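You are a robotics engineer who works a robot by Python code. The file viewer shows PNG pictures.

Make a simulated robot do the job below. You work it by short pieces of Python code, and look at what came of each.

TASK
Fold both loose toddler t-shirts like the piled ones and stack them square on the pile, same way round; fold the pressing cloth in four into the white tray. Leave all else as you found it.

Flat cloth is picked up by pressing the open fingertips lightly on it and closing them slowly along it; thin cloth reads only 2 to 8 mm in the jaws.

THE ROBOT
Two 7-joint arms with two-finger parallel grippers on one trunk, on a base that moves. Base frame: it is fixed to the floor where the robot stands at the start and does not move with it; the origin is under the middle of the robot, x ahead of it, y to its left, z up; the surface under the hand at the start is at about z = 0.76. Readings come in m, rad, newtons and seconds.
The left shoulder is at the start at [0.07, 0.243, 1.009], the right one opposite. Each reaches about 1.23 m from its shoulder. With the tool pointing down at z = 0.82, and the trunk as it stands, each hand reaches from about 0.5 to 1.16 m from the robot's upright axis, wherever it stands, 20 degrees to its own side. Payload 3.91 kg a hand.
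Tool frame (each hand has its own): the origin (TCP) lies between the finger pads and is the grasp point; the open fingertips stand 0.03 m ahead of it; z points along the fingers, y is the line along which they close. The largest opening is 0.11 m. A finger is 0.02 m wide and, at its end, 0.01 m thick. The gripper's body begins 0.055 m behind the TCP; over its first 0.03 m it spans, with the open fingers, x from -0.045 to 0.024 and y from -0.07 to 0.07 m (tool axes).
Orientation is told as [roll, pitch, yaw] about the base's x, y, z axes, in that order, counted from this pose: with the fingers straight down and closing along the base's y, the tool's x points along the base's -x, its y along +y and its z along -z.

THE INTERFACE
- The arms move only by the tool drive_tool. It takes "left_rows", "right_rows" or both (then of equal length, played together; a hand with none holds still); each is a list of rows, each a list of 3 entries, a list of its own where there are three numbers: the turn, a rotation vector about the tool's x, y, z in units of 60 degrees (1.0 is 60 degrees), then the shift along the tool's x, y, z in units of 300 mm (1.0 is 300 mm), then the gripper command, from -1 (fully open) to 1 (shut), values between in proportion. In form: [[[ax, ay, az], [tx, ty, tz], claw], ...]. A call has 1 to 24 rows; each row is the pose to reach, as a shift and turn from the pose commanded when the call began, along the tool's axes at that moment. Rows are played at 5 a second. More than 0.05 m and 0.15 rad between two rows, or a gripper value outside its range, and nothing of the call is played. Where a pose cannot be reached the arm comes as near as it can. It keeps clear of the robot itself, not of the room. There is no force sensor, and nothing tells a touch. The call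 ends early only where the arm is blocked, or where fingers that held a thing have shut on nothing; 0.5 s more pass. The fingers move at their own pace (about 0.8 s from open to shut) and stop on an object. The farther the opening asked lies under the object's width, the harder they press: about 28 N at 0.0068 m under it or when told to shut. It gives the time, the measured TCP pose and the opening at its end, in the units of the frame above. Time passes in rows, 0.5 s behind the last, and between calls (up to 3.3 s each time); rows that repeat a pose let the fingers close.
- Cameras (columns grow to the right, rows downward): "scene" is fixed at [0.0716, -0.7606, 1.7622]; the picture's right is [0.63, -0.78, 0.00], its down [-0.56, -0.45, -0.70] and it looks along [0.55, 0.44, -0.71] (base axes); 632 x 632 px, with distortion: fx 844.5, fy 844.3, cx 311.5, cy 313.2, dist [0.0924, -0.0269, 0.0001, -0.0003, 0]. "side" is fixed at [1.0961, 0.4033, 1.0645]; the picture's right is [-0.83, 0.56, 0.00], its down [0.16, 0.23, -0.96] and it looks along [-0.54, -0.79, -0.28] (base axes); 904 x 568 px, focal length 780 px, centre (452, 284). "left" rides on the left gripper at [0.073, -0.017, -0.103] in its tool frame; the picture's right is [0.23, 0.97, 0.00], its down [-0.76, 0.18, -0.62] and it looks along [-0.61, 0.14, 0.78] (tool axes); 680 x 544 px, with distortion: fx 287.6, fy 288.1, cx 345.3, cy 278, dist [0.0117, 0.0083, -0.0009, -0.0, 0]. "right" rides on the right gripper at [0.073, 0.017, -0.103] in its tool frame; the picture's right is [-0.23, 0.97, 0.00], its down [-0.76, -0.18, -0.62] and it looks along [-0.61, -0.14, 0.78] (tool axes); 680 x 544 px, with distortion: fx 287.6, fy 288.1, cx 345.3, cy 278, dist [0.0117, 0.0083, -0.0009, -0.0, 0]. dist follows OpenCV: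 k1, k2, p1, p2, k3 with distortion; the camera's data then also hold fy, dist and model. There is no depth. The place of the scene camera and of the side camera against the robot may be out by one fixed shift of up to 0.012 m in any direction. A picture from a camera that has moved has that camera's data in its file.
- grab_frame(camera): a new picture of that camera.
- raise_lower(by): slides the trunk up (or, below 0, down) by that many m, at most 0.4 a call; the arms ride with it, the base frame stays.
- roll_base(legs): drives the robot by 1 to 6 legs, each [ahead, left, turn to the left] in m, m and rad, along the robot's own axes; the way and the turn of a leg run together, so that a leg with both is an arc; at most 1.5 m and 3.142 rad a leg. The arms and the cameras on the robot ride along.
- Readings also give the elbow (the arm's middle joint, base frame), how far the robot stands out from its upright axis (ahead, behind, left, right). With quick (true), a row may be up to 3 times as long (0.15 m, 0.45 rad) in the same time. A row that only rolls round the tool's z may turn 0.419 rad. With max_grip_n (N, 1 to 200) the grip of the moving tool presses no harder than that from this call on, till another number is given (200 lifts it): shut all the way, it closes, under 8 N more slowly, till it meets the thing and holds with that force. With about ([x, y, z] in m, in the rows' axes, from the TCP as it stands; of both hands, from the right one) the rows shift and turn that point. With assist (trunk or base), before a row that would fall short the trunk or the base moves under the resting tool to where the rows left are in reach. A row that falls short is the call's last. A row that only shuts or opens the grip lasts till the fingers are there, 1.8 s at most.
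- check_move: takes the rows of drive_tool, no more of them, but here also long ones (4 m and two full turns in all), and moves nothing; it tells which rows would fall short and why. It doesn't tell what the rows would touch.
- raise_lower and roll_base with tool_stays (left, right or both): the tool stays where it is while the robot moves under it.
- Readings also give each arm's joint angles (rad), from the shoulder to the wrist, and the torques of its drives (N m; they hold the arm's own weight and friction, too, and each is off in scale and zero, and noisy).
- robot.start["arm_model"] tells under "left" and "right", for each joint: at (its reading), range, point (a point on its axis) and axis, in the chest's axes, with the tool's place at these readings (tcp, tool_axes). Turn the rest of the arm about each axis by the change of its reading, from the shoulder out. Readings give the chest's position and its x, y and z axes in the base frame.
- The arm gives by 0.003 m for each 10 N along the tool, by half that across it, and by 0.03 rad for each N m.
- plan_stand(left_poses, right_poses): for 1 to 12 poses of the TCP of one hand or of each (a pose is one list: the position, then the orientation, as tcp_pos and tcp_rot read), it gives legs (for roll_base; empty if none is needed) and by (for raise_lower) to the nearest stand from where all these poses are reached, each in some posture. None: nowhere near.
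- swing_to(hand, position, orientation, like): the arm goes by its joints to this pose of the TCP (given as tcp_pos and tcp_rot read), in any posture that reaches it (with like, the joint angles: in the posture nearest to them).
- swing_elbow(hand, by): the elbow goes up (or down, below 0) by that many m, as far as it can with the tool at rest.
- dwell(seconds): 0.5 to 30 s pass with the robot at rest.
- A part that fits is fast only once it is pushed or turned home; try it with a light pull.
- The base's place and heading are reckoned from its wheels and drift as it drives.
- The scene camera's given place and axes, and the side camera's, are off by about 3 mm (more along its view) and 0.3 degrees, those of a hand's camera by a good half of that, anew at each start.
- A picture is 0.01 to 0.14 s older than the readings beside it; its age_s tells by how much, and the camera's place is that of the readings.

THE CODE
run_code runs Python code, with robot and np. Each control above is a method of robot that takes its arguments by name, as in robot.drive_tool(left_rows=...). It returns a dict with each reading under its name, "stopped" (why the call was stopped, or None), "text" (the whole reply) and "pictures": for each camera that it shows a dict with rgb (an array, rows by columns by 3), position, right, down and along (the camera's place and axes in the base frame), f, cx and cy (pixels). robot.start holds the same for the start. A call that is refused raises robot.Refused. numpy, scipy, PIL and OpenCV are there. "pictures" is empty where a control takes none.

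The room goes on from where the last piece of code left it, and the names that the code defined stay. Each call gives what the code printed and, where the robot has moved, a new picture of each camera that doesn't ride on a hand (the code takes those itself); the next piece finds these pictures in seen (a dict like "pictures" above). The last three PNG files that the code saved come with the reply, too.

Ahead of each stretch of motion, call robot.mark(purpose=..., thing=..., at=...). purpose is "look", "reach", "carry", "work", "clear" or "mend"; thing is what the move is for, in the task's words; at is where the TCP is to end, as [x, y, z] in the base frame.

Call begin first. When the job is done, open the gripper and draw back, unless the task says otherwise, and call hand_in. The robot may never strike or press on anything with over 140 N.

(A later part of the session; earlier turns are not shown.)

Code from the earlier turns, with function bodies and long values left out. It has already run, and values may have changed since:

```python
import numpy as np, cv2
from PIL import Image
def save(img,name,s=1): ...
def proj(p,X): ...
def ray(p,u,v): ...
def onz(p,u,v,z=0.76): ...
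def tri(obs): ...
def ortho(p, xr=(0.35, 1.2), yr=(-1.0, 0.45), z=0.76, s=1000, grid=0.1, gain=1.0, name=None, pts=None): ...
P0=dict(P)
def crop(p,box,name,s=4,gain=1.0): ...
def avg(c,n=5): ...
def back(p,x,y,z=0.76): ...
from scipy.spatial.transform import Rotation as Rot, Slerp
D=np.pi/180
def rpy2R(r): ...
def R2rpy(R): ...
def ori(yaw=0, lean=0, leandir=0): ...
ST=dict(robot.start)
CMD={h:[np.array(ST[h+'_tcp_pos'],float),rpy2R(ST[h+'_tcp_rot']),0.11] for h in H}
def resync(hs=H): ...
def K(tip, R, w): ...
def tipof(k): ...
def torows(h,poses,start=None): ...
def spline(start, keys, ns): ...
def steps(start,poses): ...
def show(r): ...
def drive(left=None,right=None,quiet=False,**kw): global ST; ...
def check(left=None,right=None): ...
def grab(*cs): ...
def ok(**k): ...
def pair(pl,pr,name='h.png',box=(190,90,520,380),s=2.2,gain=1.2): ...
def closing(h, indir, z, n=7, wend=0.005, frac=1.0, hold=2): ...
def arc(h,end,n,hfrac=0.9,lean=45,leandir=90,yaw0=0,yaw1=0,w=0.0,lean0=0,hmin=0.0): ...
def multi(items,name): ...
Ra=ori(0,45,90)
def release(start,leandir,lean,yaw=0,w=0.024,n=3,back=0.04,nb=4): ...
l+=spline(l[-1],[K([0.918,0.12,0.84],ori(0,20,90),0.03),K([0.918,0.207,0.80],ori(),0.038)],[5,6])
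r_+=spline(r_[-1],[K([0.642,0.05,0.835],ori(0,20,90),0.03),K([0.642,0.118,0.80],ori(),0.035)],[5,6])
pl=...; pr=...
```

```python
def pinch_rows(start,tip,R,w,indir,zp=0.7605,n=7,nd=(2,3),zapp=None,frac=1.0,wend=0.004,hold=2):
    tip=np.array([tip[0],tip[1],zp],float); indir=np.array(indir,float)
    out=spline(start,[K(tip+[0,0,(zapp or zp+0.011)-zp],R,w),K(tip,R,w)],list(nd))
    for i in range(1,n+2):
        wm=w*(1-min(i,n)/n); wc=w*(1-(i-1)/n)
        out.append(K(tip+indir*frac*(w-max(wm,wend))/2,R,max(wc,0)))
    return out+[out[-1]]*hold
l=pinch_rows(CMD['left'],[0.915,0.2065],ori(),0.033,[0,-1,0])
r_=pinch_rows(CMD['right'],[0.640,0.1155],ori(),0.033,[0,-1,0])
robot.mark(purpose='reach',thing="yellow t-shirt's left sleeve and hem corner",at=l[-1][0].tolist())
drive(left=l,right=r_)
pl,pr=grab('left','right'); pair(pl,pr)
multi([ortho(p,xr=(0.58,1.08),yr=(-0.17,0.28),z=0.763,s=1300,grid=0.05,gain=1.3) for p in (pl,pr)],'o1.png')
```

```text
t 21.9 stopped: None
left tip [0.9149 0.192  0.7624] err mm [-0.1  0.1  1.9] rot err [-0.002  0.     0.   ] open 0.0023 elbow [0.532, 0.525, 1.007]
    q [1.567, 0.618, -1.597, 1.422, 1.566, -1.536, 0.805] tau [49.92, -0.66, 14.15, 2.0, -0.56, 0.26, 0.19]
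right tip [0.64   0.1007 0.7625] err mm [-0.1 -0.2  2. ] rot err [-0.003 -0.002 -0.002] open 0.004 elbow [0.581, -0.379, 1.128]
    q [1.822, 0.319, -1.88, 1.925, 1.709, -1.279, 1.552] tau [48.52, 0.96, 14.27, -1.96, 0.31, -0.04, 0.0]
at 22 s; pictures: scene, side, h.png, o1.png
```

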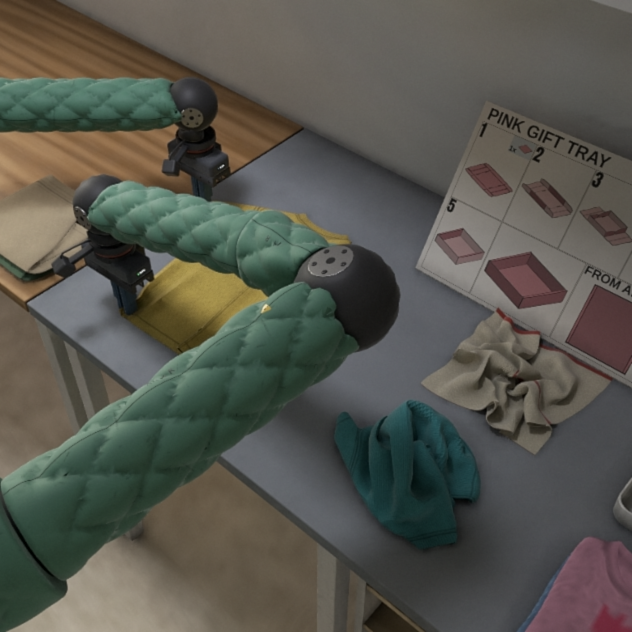

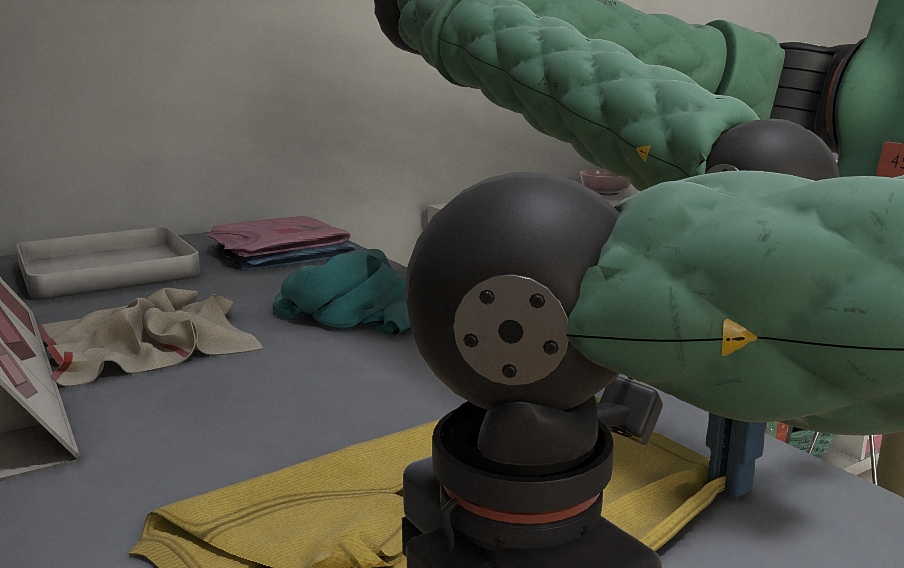

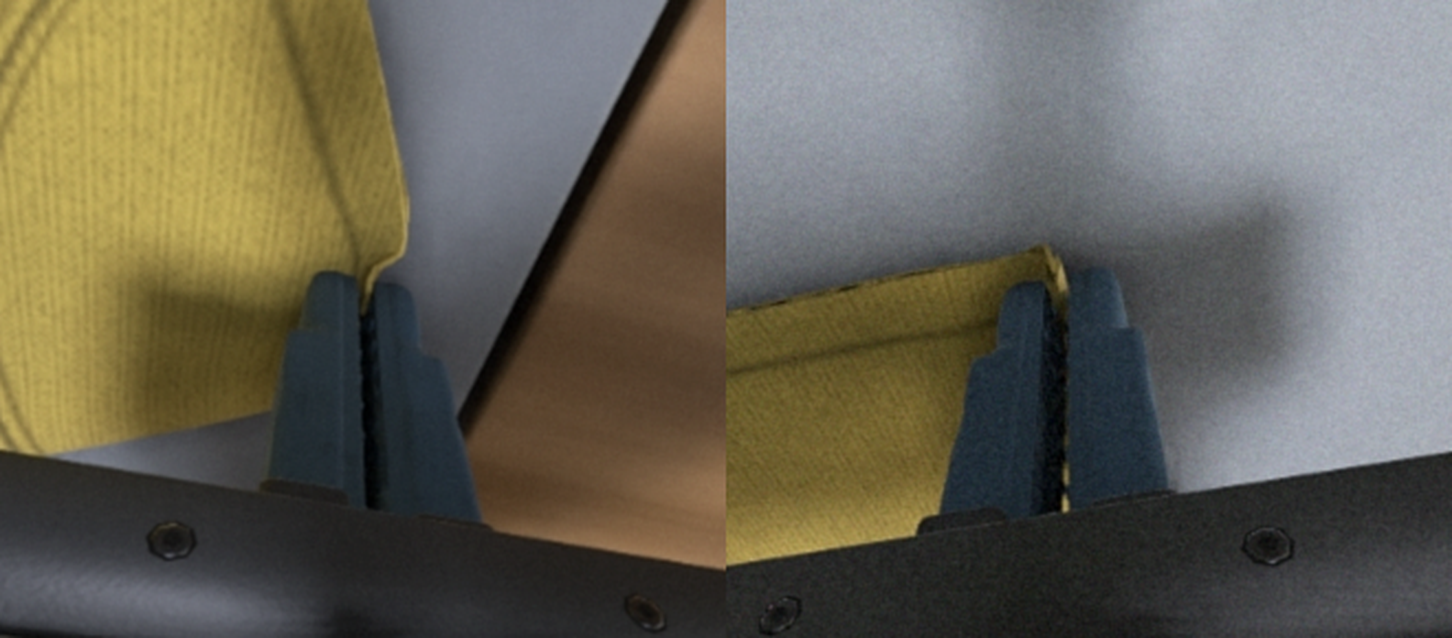

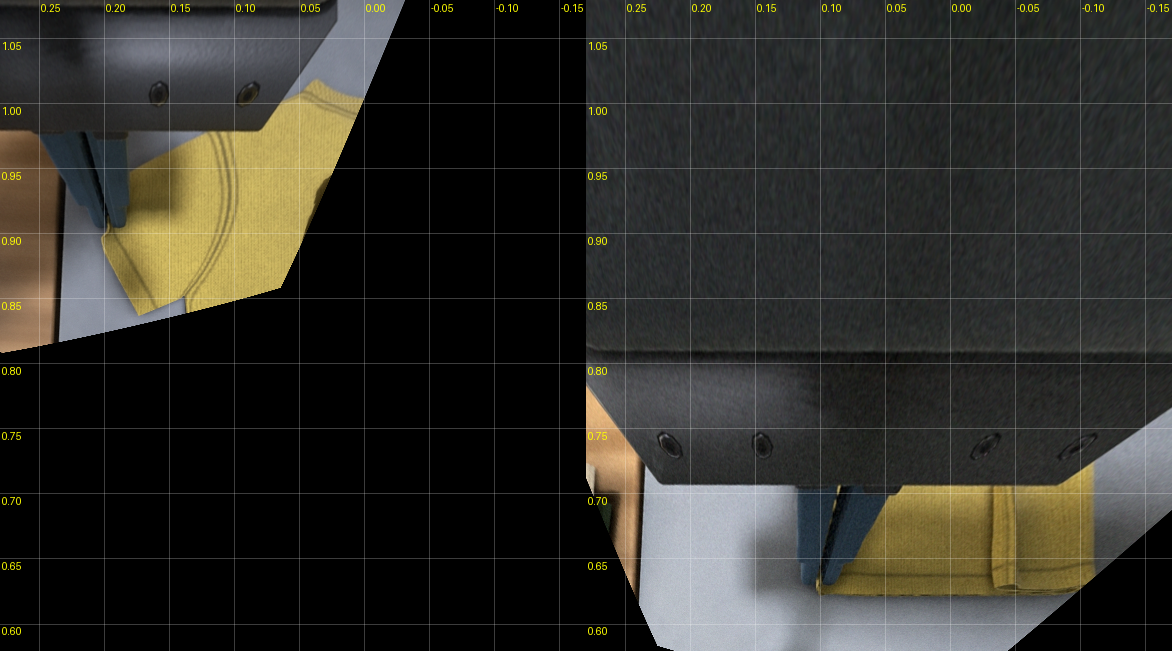

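```python
l=arc('left',[0.915,-0.044,0.783],16,hfrac=0.85,lean=42,leandir=-90); r_=arc('right',[0.640,0.019,0.777],16,hfrac=0.8,lean=42,leandir=-90)
print(steps(CMD['left'],l),steps(CMD['right'],r_))
if ok(left=l,right=r_):
    robot.mark(purpose='work',thing="yellow t-shirt: fold the left side in",at=l[-1][0].tolist())
    drive(left=l,right=r_)
    pl,pr=grab('left','right'); pair(pl,pr,box=(100,0,600,380),s=1.5)
    multi([ortho(p,xr=(0.58,1.08),yr=(-0.17,0.2),z=0.767,s=1500,grid=0.05,gain=1.3) for p in (pl,pr)],'o1.png')
```

```text
(np.float64(0.03060451419591709), 0.05708965165581063) (np.float64(0.011759827921053328), 0.05708965165581063)
every row is in reach
t 26.2 stopped: None
left tip [ 0.9149 -0.0434  0.7824] err mm [-0.1  0.6 -0.6] rot err [ 0.002 -0.002  0.   ] open 0.0022 elbow [0.603, 0.188, 1.093]
    q [1.759, -0.04, -2.053, 1.038, 1.581, -1.869, 0.97] tau [59.23, 1.28, 11.71, -3.66, -0.61, -0.41, 0.17]
right tip [0.6402 0.0191 0.7774] err mm [0.1 0.1 0.4] rot err [ 0.002 -0.002 -0.004] open 0.0038 elbow [0.478, -0.599, 1.007]
    q [1.576, 0.787, -1.703, 2.121, 1.719, -0.75, 1.234] tau [44.83, 0.48, 16.77, 0.69, 0.4, 0.63, -0.1]
at 26 s; pictures: scene, side, h.png, o1.png
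```

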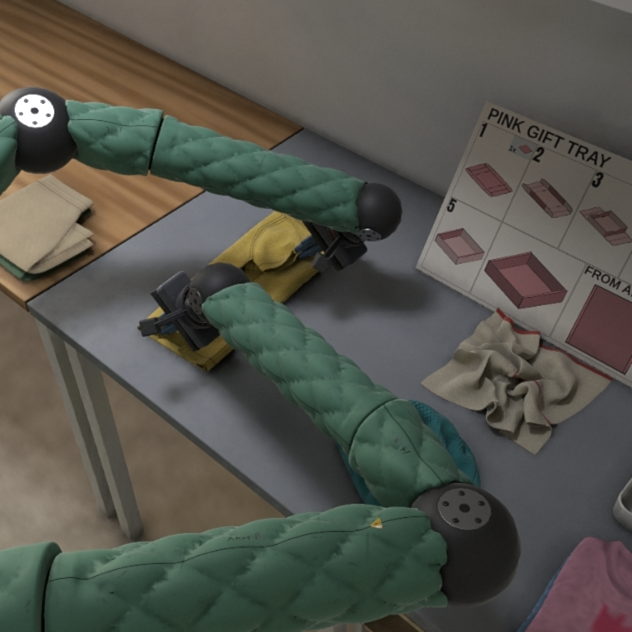

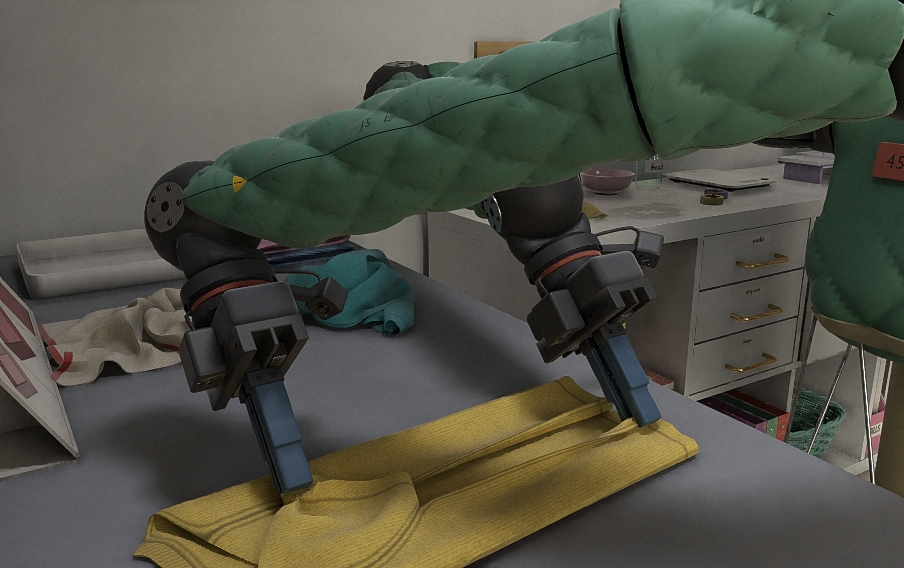

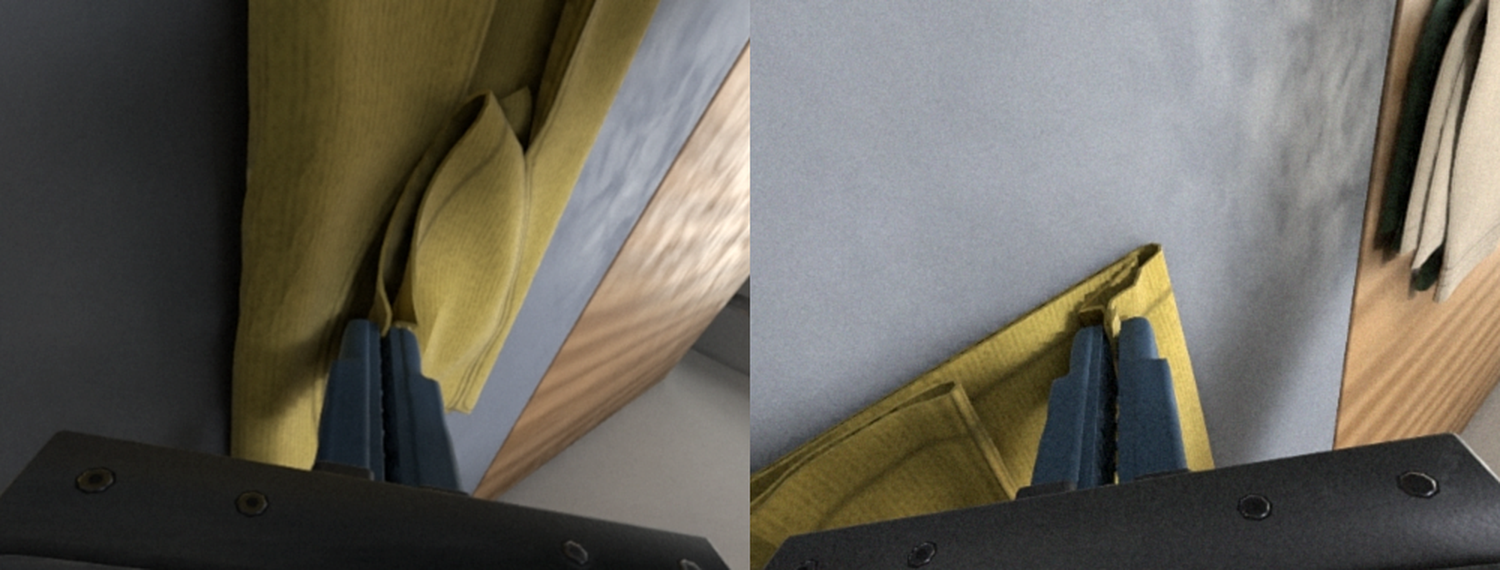

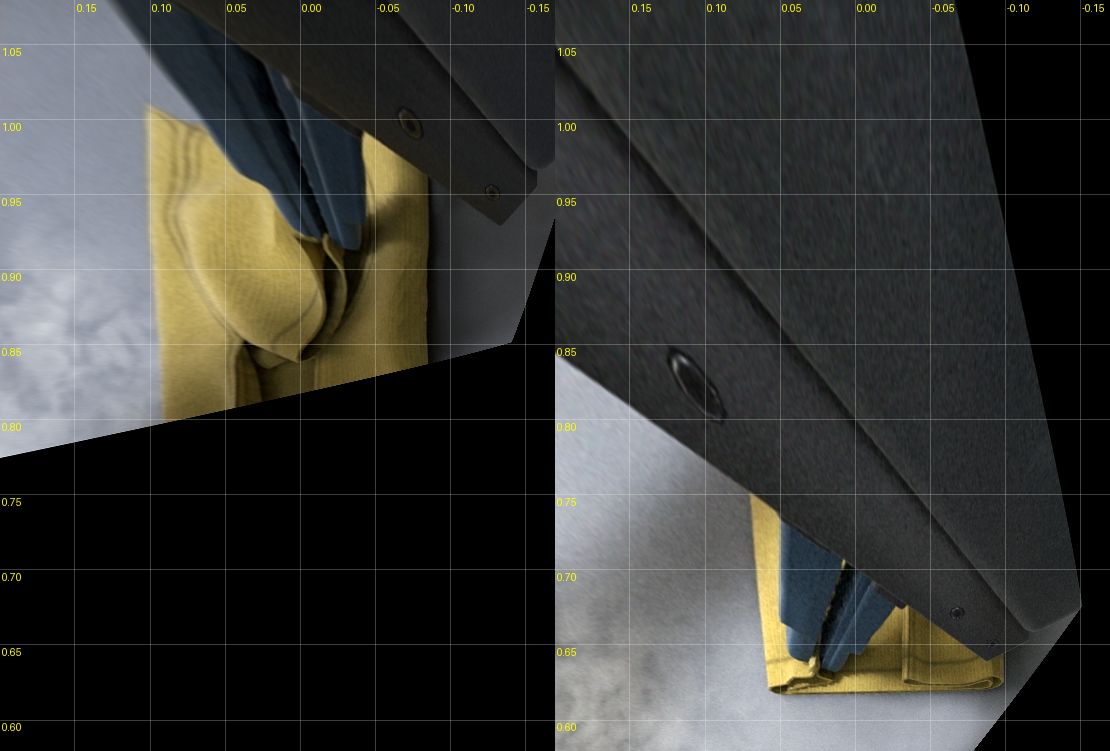

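```python
from scipy.optimize import least_squares
known={'scene':[([0.9235,-0.248,0.762],(400.5,310.5)),([0.841,-0.198,0.762],(347,323)),([0.856,-0.162,0.762],(334,309.5)),([0.6257,-0.1635,0.762],(242.5,393)),([0.626,0.138,0.762],(107.5,305.5)),([0.921,0.227,0.762],(193,198.5)),([0.840,0.176,0.762],(183,230.5)),([0.813,-0.363,0.761],(421.5,383.5))],
 'side':[([0.9235,-0.248,0.762],(197,405.5)),([0.841,-0.198,0.762],(303,402)),([0.856,-0.162,0.762],(304,427)),([0.6257,-0.1635,0.762],(520,366.5)),([0.626,0.138,0.762],(784,502)),([0.813,-0.363,0.761],(263,348.2))]}
def corr(p,x):
    q=dict(p); q['position']=p['position']+x[:3]; Rm=Rot.from_rotvec(x[3:]).as_matrix()
    for k in ('right','down','along'): q[k]=Rm@p[k]
    return q
COR={}
for c in known:
    f=lambda x: np.concatenate([(proj(corr(P0[c],x),X)-np.array(uv))/1.0 for X,uv in known[c]]+[x[:3]/0.008,x[3:]/0.005])
    s=least_squares(f,np.zeros(6)); COR[c]=s.x; print(c,s.x.round(4),s.fun[:-6].round(1))
def fx(c,src=None): return corr((src or seen)[c],COR[c])
multi([ortho(fx(c),xr=(0.58,1.08),yr=(-0.17,0.2),z=0.767,s=1700,grid=0.05,gain=1.3) for c in ('scene','side')],'o1.png')
crop(seen['side'],(110,360,720,568),'c1.png',2.3,1.3)
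```

```text
scene [-0.0069  0.0073 -0.001   0.0006  0.0019  0.0007] [-0.  -1.1 -0.6  0.8  0.6 -0.6 -0.5  0.7 -0.2 -0.5  1.   0.2 -0.2  0.6
 -0.2  0. ]
side [-0.0034  0.0031 -0.0024 -0.002   0.0047  0.0033] [-2.1  1.8  1.2  3.1  1.2 -2.6 -3.8 -0.1  0.8  0.   2.5 -2.5]
at 26 s; pictures: o1.png, c1.png
```

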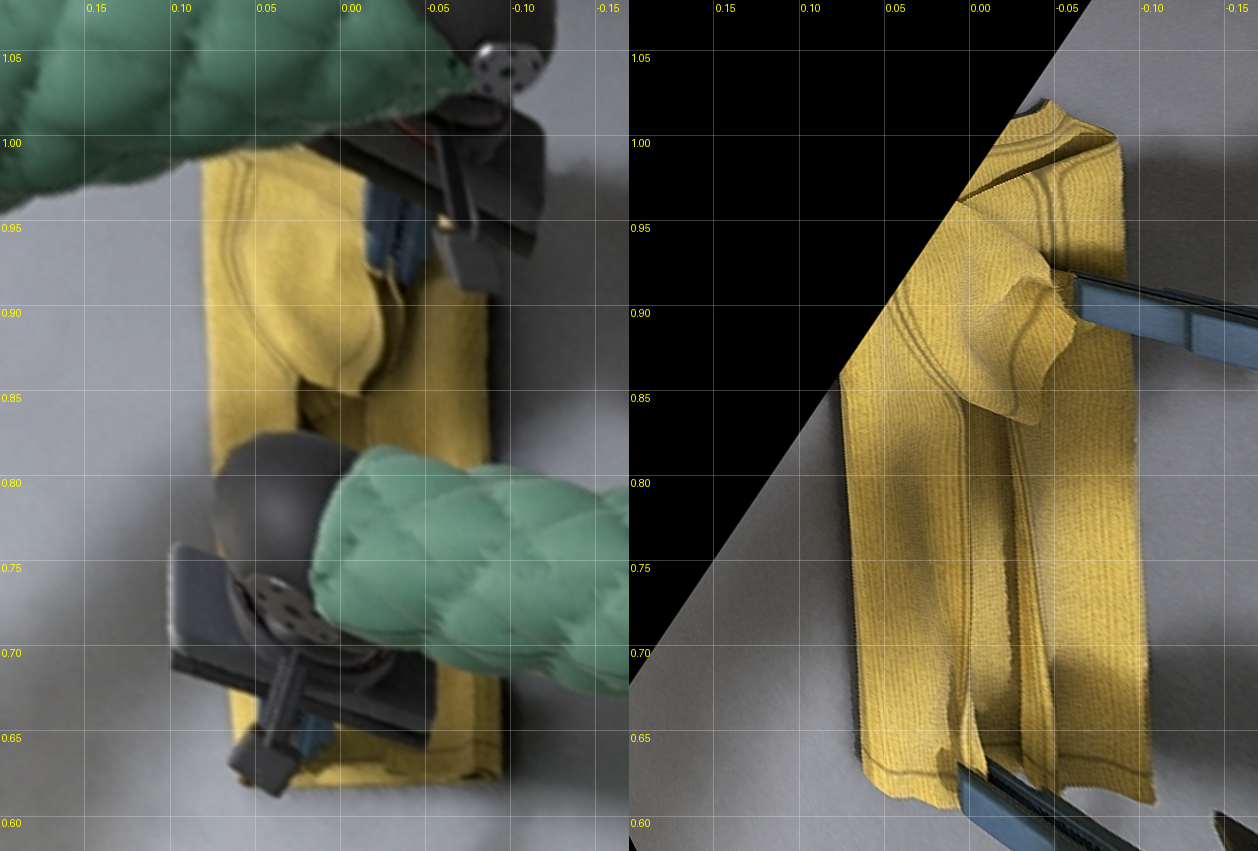

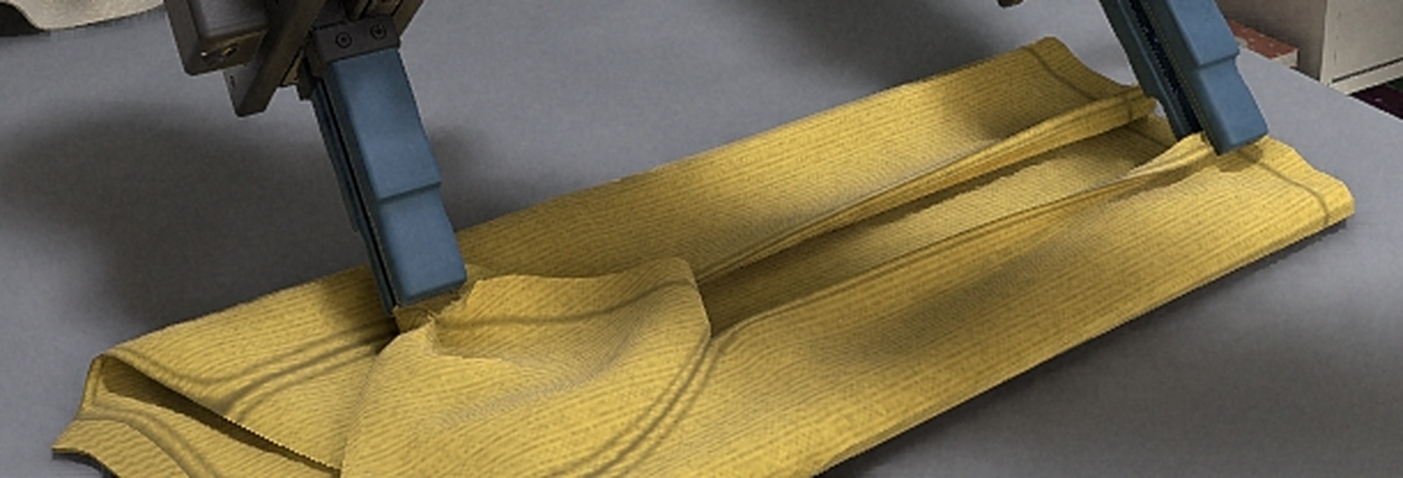

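```python
Ra=ori(0,42,-90)
l=spline(CMD['left'],[K([0.915,-0.050,0.782],Ra,0.0)],[1]); r_=[tuple(CMD['right'])]
l+=release(l[-1],-90,42,nb=3); r_+=release(r_[-1],-90,42,nb=3)
RL=ori(-90,8,90); RR=ori(90,8,-90)
l+=spline(l[-1],[K([0.84,0.0,0.87],ori(-30,10,-90),0.03),K([0.71,0.055,0.85],ori(-65,5,90),0.035),K([0.635,0.042,0.805],RL,0.036)],[6,5,5])
r_+=spline(r_[-1],[K([0.62,-0.07,0.84],ori(35,28,-90),0.03),K([0.62,-0.09,0.83],ori(65,16,-90),0.035),K([0.637,-0.078,0.805],RR,0.036)],[6,5,5])
print(len(l),steps(CMD['left'],l),steps(CMD['right'],r_))
if ok(left=l,right=r_):
    robot.mark(purpose='reach',thing="yellow t-shirt: let go, on to the hem",at=l[-1][0].tolist())
    drive(left=l,right=r_)
    pl,pr=grab('left','right'); pair(pl,pr,box=(0,0,680,400),s=1.1)
    multi([ortho(p,xr=(0.58,1.08),yr=(-0.17,0.15),z=0.765,s=1500,grid=0.05,gain=1.3) for p in (pl,pr,fx('scene',ST['pictures'] or None))],'o1.png')
```

```text
24 (np.float64(0.0337596533998042), 0.13259685962099124) (np.float64(0.017254807158772627), 0.11260783316940486)
every row is in reach
t 32.0 stopped: None
left tip [0.6343 0.0431 0.8043] err mm [-0.6  1.1 -0.7] rot err [-0.     0.002  0.002] open 0.0342 elbow [0.507, 0.559, 1.062]
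    q [1.7, 0.693, -1.679, 2.107, 1.658, -1.36, -0.166] tau [43.53, -2.8, 15.36, 0.56, -0.44, 0.1, 0.17]
right tip [ 0.6362 -0.0767  0.8058] err mm [-0.7  1.3  0.8] rot err [0.    0.003 0.001] open 0.0338 elbow [0.485, -0.586, 1.071]
    q [1.73, 0.754, -1.712, 2.122, 1.677, -1.346, -0.218] tau [45.16, -2.25, 16.48, -0.87, 0.37, 0.02, -0.09]
at 32 s; pictures: scene, side, h.png, o1.png
```

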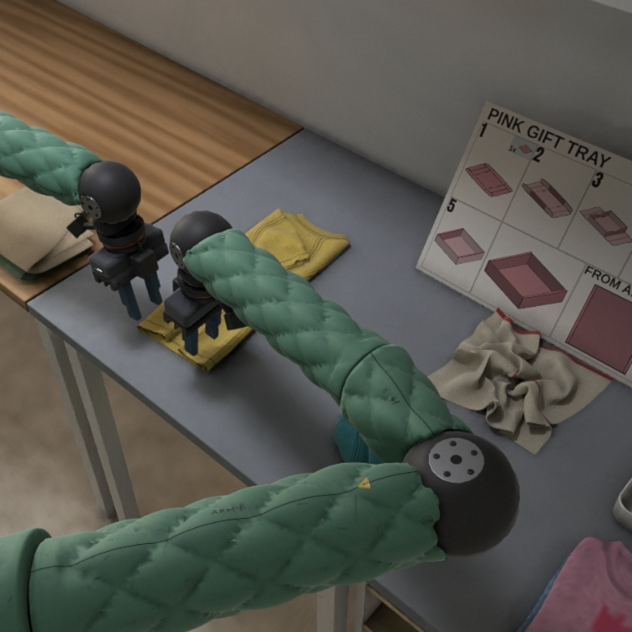

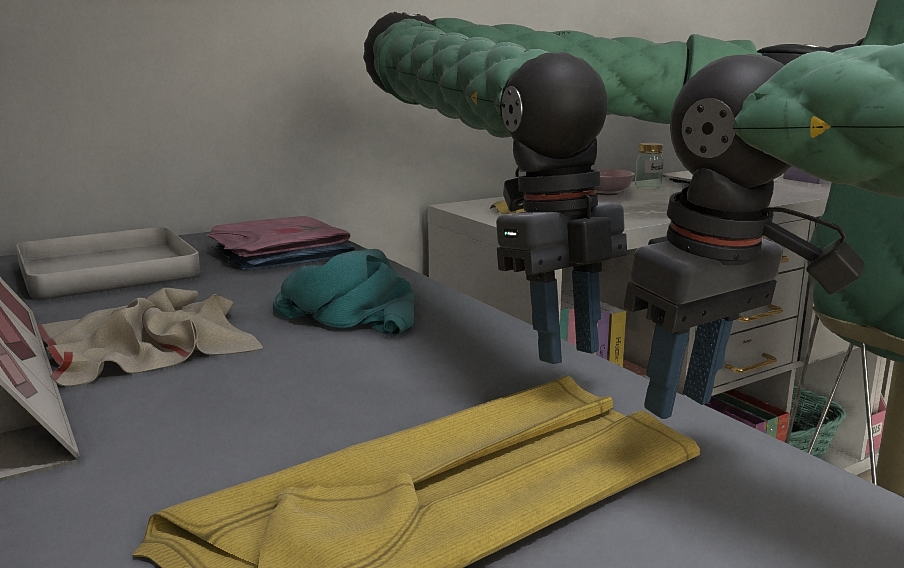

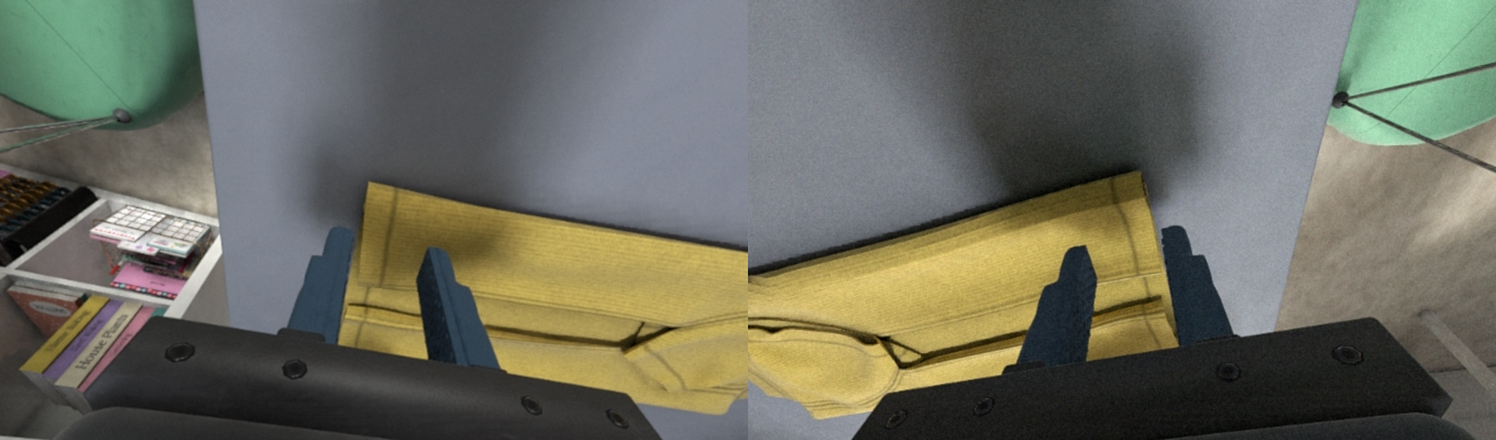

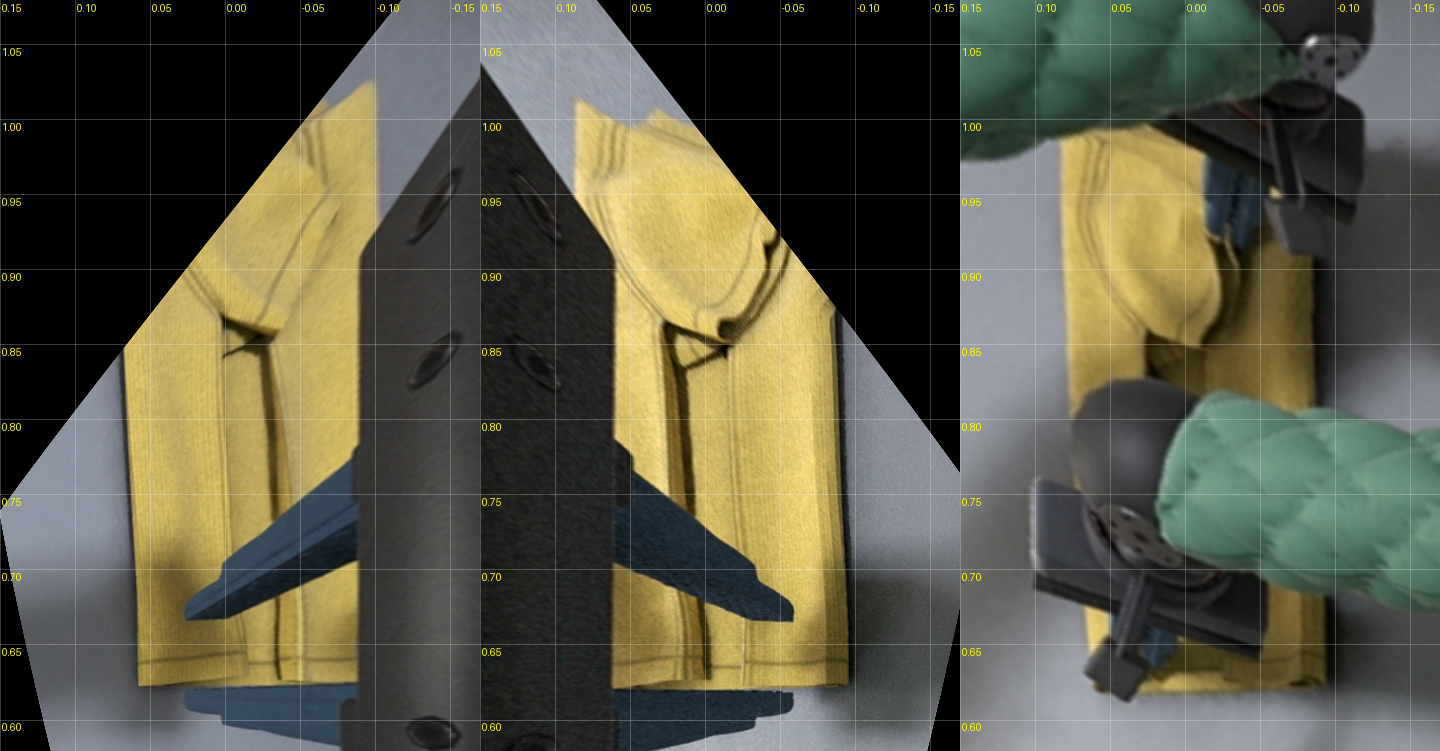

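```python
def rotw(ax,deg): return Rot.from_rotvec(np.array(ax,float)*deg*D).as_matrix()
def fwd(R,deg,dirdeg=0): return rotw([-np.sin(dirdeg*D),np.cos(dirdeg*D),0],deg)@R
RL=ori(-90,7,90); RR=ori(90,7,-90)
l=pinch_rows(CMD['left'],[0.6365,0.037],fwd(RL,-3),0.036,[1,0,0],zp=0.7622,zapp=0.778)
r_=pinch_rows(CMD['right'],[0.6365,-0.074],fwd(RR,-3),0.036,[1,0,0],zp=0.7622,zapp=0.778)
if ok(left=l,right=r_):
    robot.mark(purpose='reach',thing="yellow t-shirt's hem",at=l[-1][0].tolist())
    drive(left=l,right=r_)
    pl,pr=grab('left','right'); pair(pl,pr)
```

```text
every row is in reach
t 40.5 stopped: None
left tip [0.6522 0.0376 0.7644] err mm [-0.3  0.7  2.2] rot err [-0.004 -0.001 -0.001] open 0.005 elbow [0.516, 0.549, 1.046]
    q [1.667, 0.668, -1.723, 2.086, 1.55, -1.319, -0.157] tau [40.82, -1.35, 11.91, 0.96, -0.48, -0.07, 0.11]
right tip [ 0.6517 -0.0726  0.7646] err mm [-0.9  1.4  2.4] rot err [ 0.002 -0.005  0.003] open 0.004 elbow [0.4941, -0.577, 1.055]
    q [1.696, 0.733, -1.758, 2.108, 1.56, -1.3, -0.204] tau [41.78, -1.68, 13.05, -0.33, 0.52, -0.33, -0.11]
at 41 s; pictures: scene, side, h.png
```

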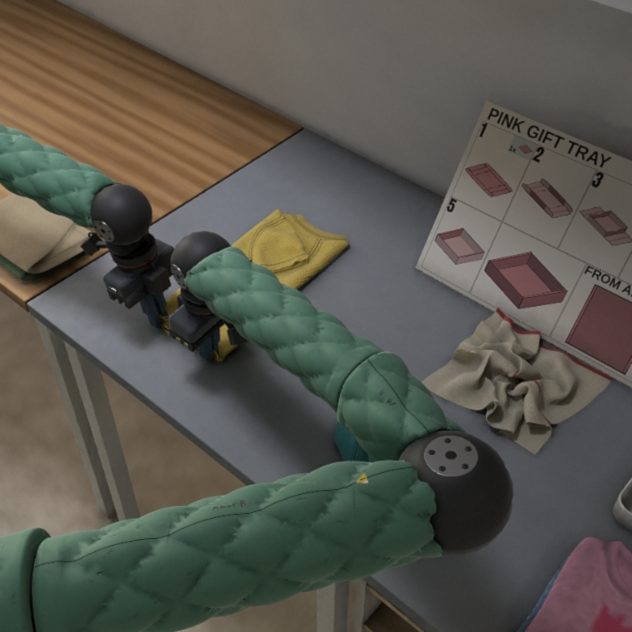

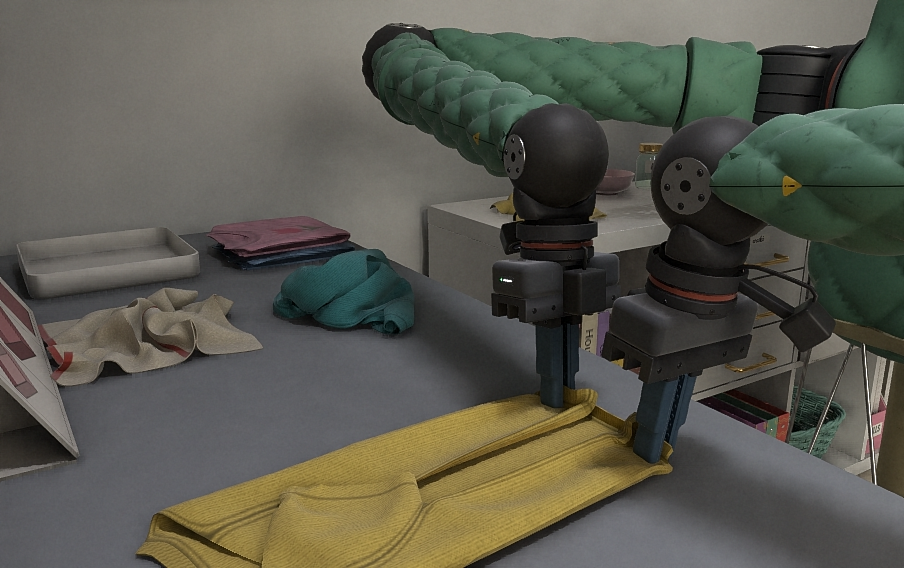

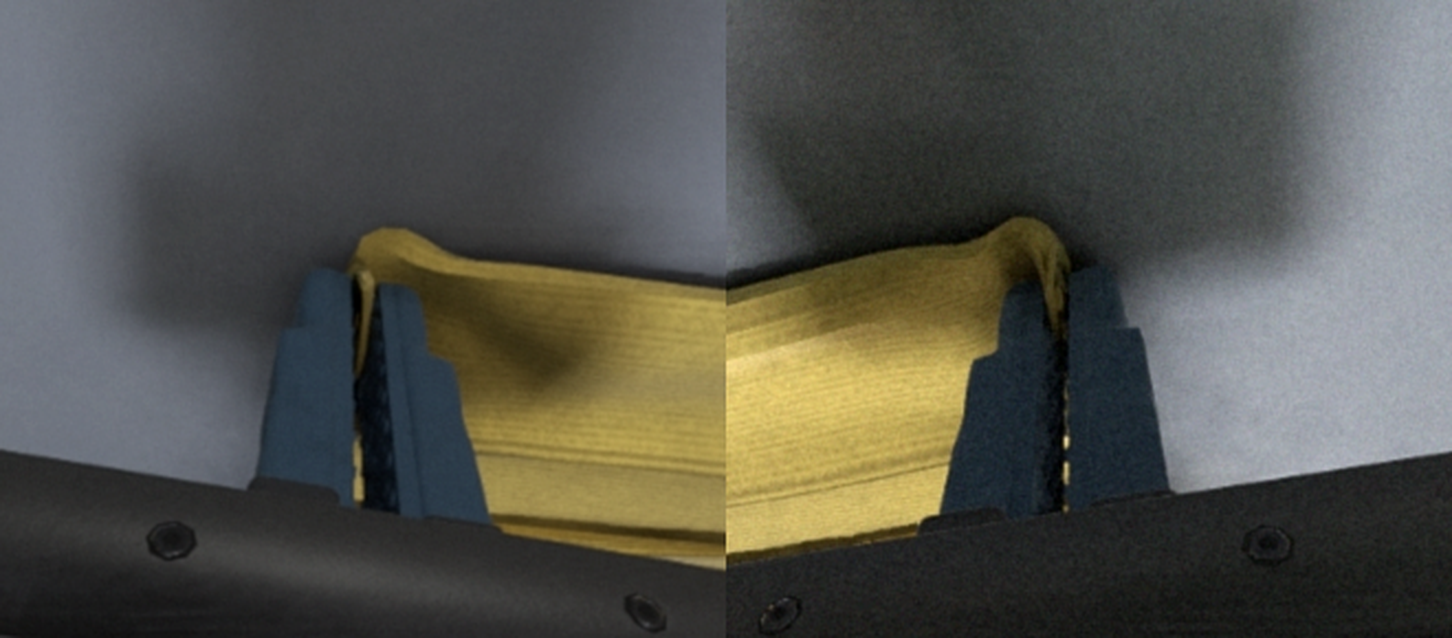

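```python
def parab(start,end,Rend,n,hfrac=0.8,w=0.0):
    t0=tipof(start).copy(); t0[2]+=0.002; end=np.array(end,float); d=np.linalg.norm((end-t0)[:2])/2; out=[]
    sl=Slerp([0,1],Rot.from_matrix(np.array([start[1],Rend])))
    for i in range(1,n+1):
        s=i/n; u=0.45*s+0.55*(3*s*s-2*s**3)
        t=t0+(end-t0)*u; t[2]+=hfrac*d*4*u*(1-u)
        out.append(K(t,sl(u).as_matrix(),w))
    return out
l=parab(CMD['left'],[0.968,0.051,0.793],fwd(RL,28),20,0.72); r_=parab(CMD['right'],[0.973,-0.060,0.793],fwd(RR,28),20,0.72)
print(steps(CMD['left'],l),steps(CMD['right'],r_))
if ok(left=l,right=r_):
    robot.mark(purpose='work',thing="yellow t-shirt: fold the hem up to the collar",at=l[-1][0].tolist())
    drive(left=l,right=r_)
    pl,pr,sc,sd=grab('left','right','scene','side'); pair(pl,pr,box=(0,0,680,400),s=1.1)
    multi([ortho(p,xr=(0.75,1.08),yr=(-0.15,0.15),z=0.768,s=1600,grid=0.05,gain=1.3) for p in (pl,pr,corr(sc,COR['scene']))],'o1.png')
```

```text
(np.float64(0.023924096111049255), 0.03441767468317174) (np.float64(0.024276205887199604), 0.03441767468317174)
every row is in reach
t 45.0 stopped: None
left tip [0.9677 0.0517 0.7929] err mm [-0.4  0.7 -0.1] rot err [-0.004 -0.005 -0.001] open 0.0031 elbow [0.608, 0.304, 1.018]
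    q [1.593, 0.182, -1.662, 0.723, 2.011, -1.862, -0.958] tau [63.76, -0.43, 9.86, 1.77, 0.04, -0.2, 0.14]
right tip [ 0.9727 -0.0587  0.7943] err mm [-0.4  1.4  1.3] rot err [-0.001 -0.003  0.001] open 0.0038 elbow [0.609, -0.299, 1.023]
    q [1.606, 0.173, -1.693, 0.695, 2.03, -1.864, -0.981] tau [66.42, -0.09, 11.37, -1.24, 0.79, -0.51, -0.08]
at 45 s; pictures: scene, side, h.png, o1.png
```

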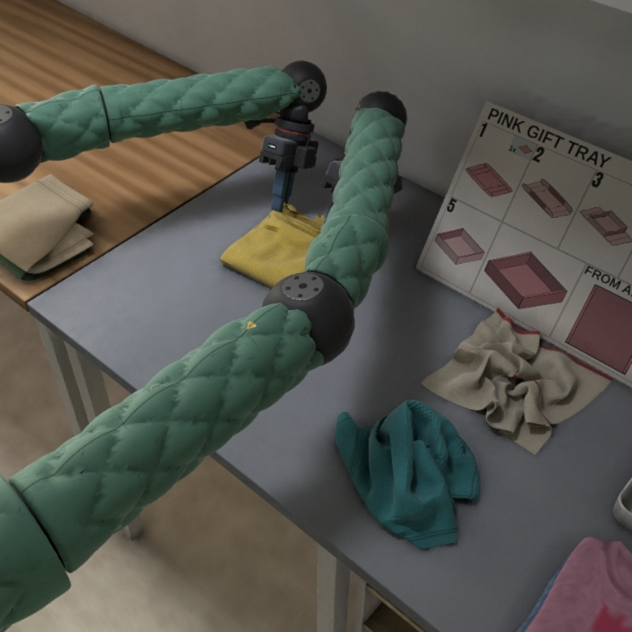

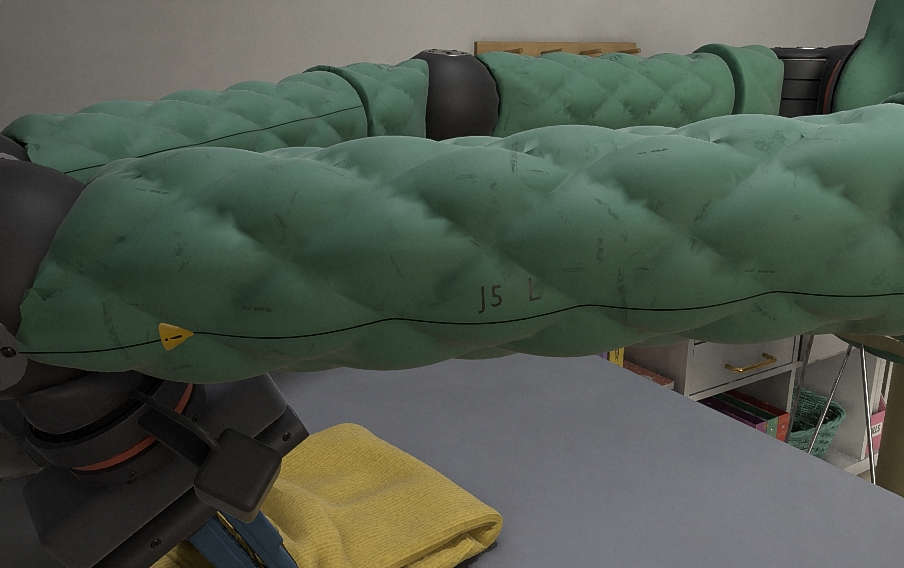

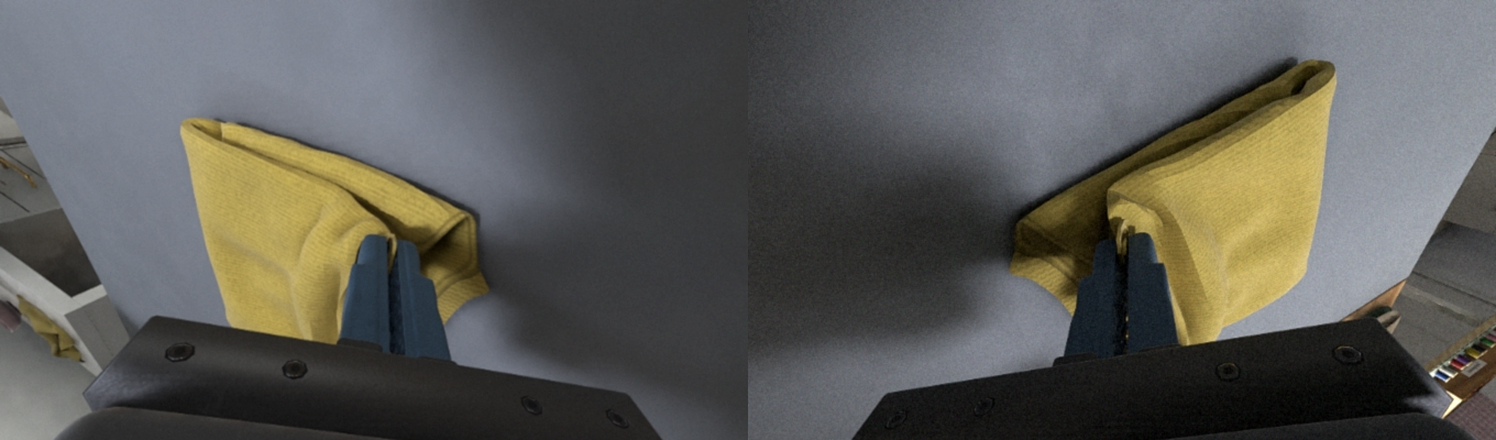

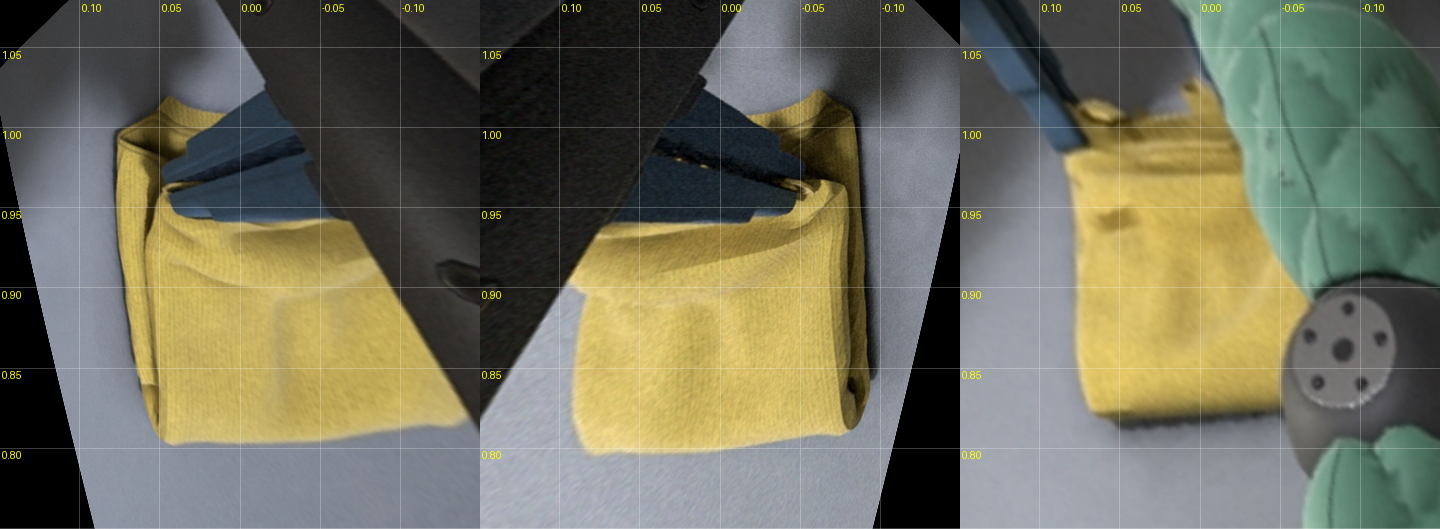

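```python
def release2(start,dirdeg,w=0.026,n=3,back=0.04,nb=3,w0=0.004,shift=1.0):
    R=start[1]; t=tipof(start); ny=R[:,1]*np.sign(R[2,1] if abs(R[2,1])>1e-3 else 1)
    out=[K(t+ny*shift*(w-w0)/2*i/n,R,w0+(w-w0)*i/n) for i in range(1,n+1)]
    t=tipof(out[-1]); out.append(out[-1])
    return out+[K(t-R[:,2]*back*i/nb,R,w) for i in range(1,nb+1)]
l=spline(CMD['left'],[K([0.978,0.052,0.790],fwd(RL,28),0)],[2]); r_=spline(CMD['right'],[K([0.983,-0.061,0.790],fwd(RR,28),0)],[2])
l+=release2(l[-1],0); r_+=release2(r_[-1],0)
l+=spline(l[-1],[K([0.95,0.13,0.88],ori(-80,5,0),0.04),K([0.80,0.22,0.90],ori(-60),0.05)],[6,7])
r_+=spline(r_[-1],[K([1.0,-0.045,0.84],fwd(ori(90),14),0.04),K([0.99,-0.004,0.825],ori(90),0.05)],[6,7])
print(len(l),steps(CMD['left'],l),steps(CMD['right'],r_))
if ok(left=l,right=r_):
    robot.mark(purpose='reach',thing="folded yellow t-shirt: let go of the hem, on to the collar end",at=r_[-1][0].tolist())
    drive(left=l,right=r_)
    pl,pr,sc,sd=grab('left','right','scene','side'); pair(pl,pr,box=(0,0,680,400),s=1.1)
    multi([ortho(p,xr=(0.75,1.08),yr=(-0.15,0.15),z=0.770,s=1600,grid=0.05,gain=1.3) for p in (pl,pr,corr(sc,COR['scene']))],'o1.png')
```

```text
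22 (np.float64(0.03211528913718484), 0.07403520845246157) (np.float64(0.013333333333333365), 0.04550851906394763)
every row is in reach
t 51.7 stopped: None
left tip [0.7996 0.22   0.8995] err mm [-0.4  0.1 -0.5] rot err [-0.004  0.001 -0.002] open 0.05 elbow [0.462, 0.6, 1.122]
    q [1.868, 0.787, -1.747, 1.742, 1.775, -1.562, -0.113] tau [46.44, -6.42, 17.56, -1.13, -0.45, 0.1, 0.23]
right tip [ 0.9897 -0.0039  0.8261] err mm [-0.2  0.1  1.1] rot err [-0.     0.002  0.   ] open 0.05 elbow [0.599, -0.333, 1.083]
    q [1.724, 0.234, -1.773, 1.04, 1.778, -1.496, -0.785] tau [63.71, -0.33, 14.35, -3.46, 0.41, -0.08, -0.11]
at 52 s; pictures: scene, side, h.png, o1.png
```

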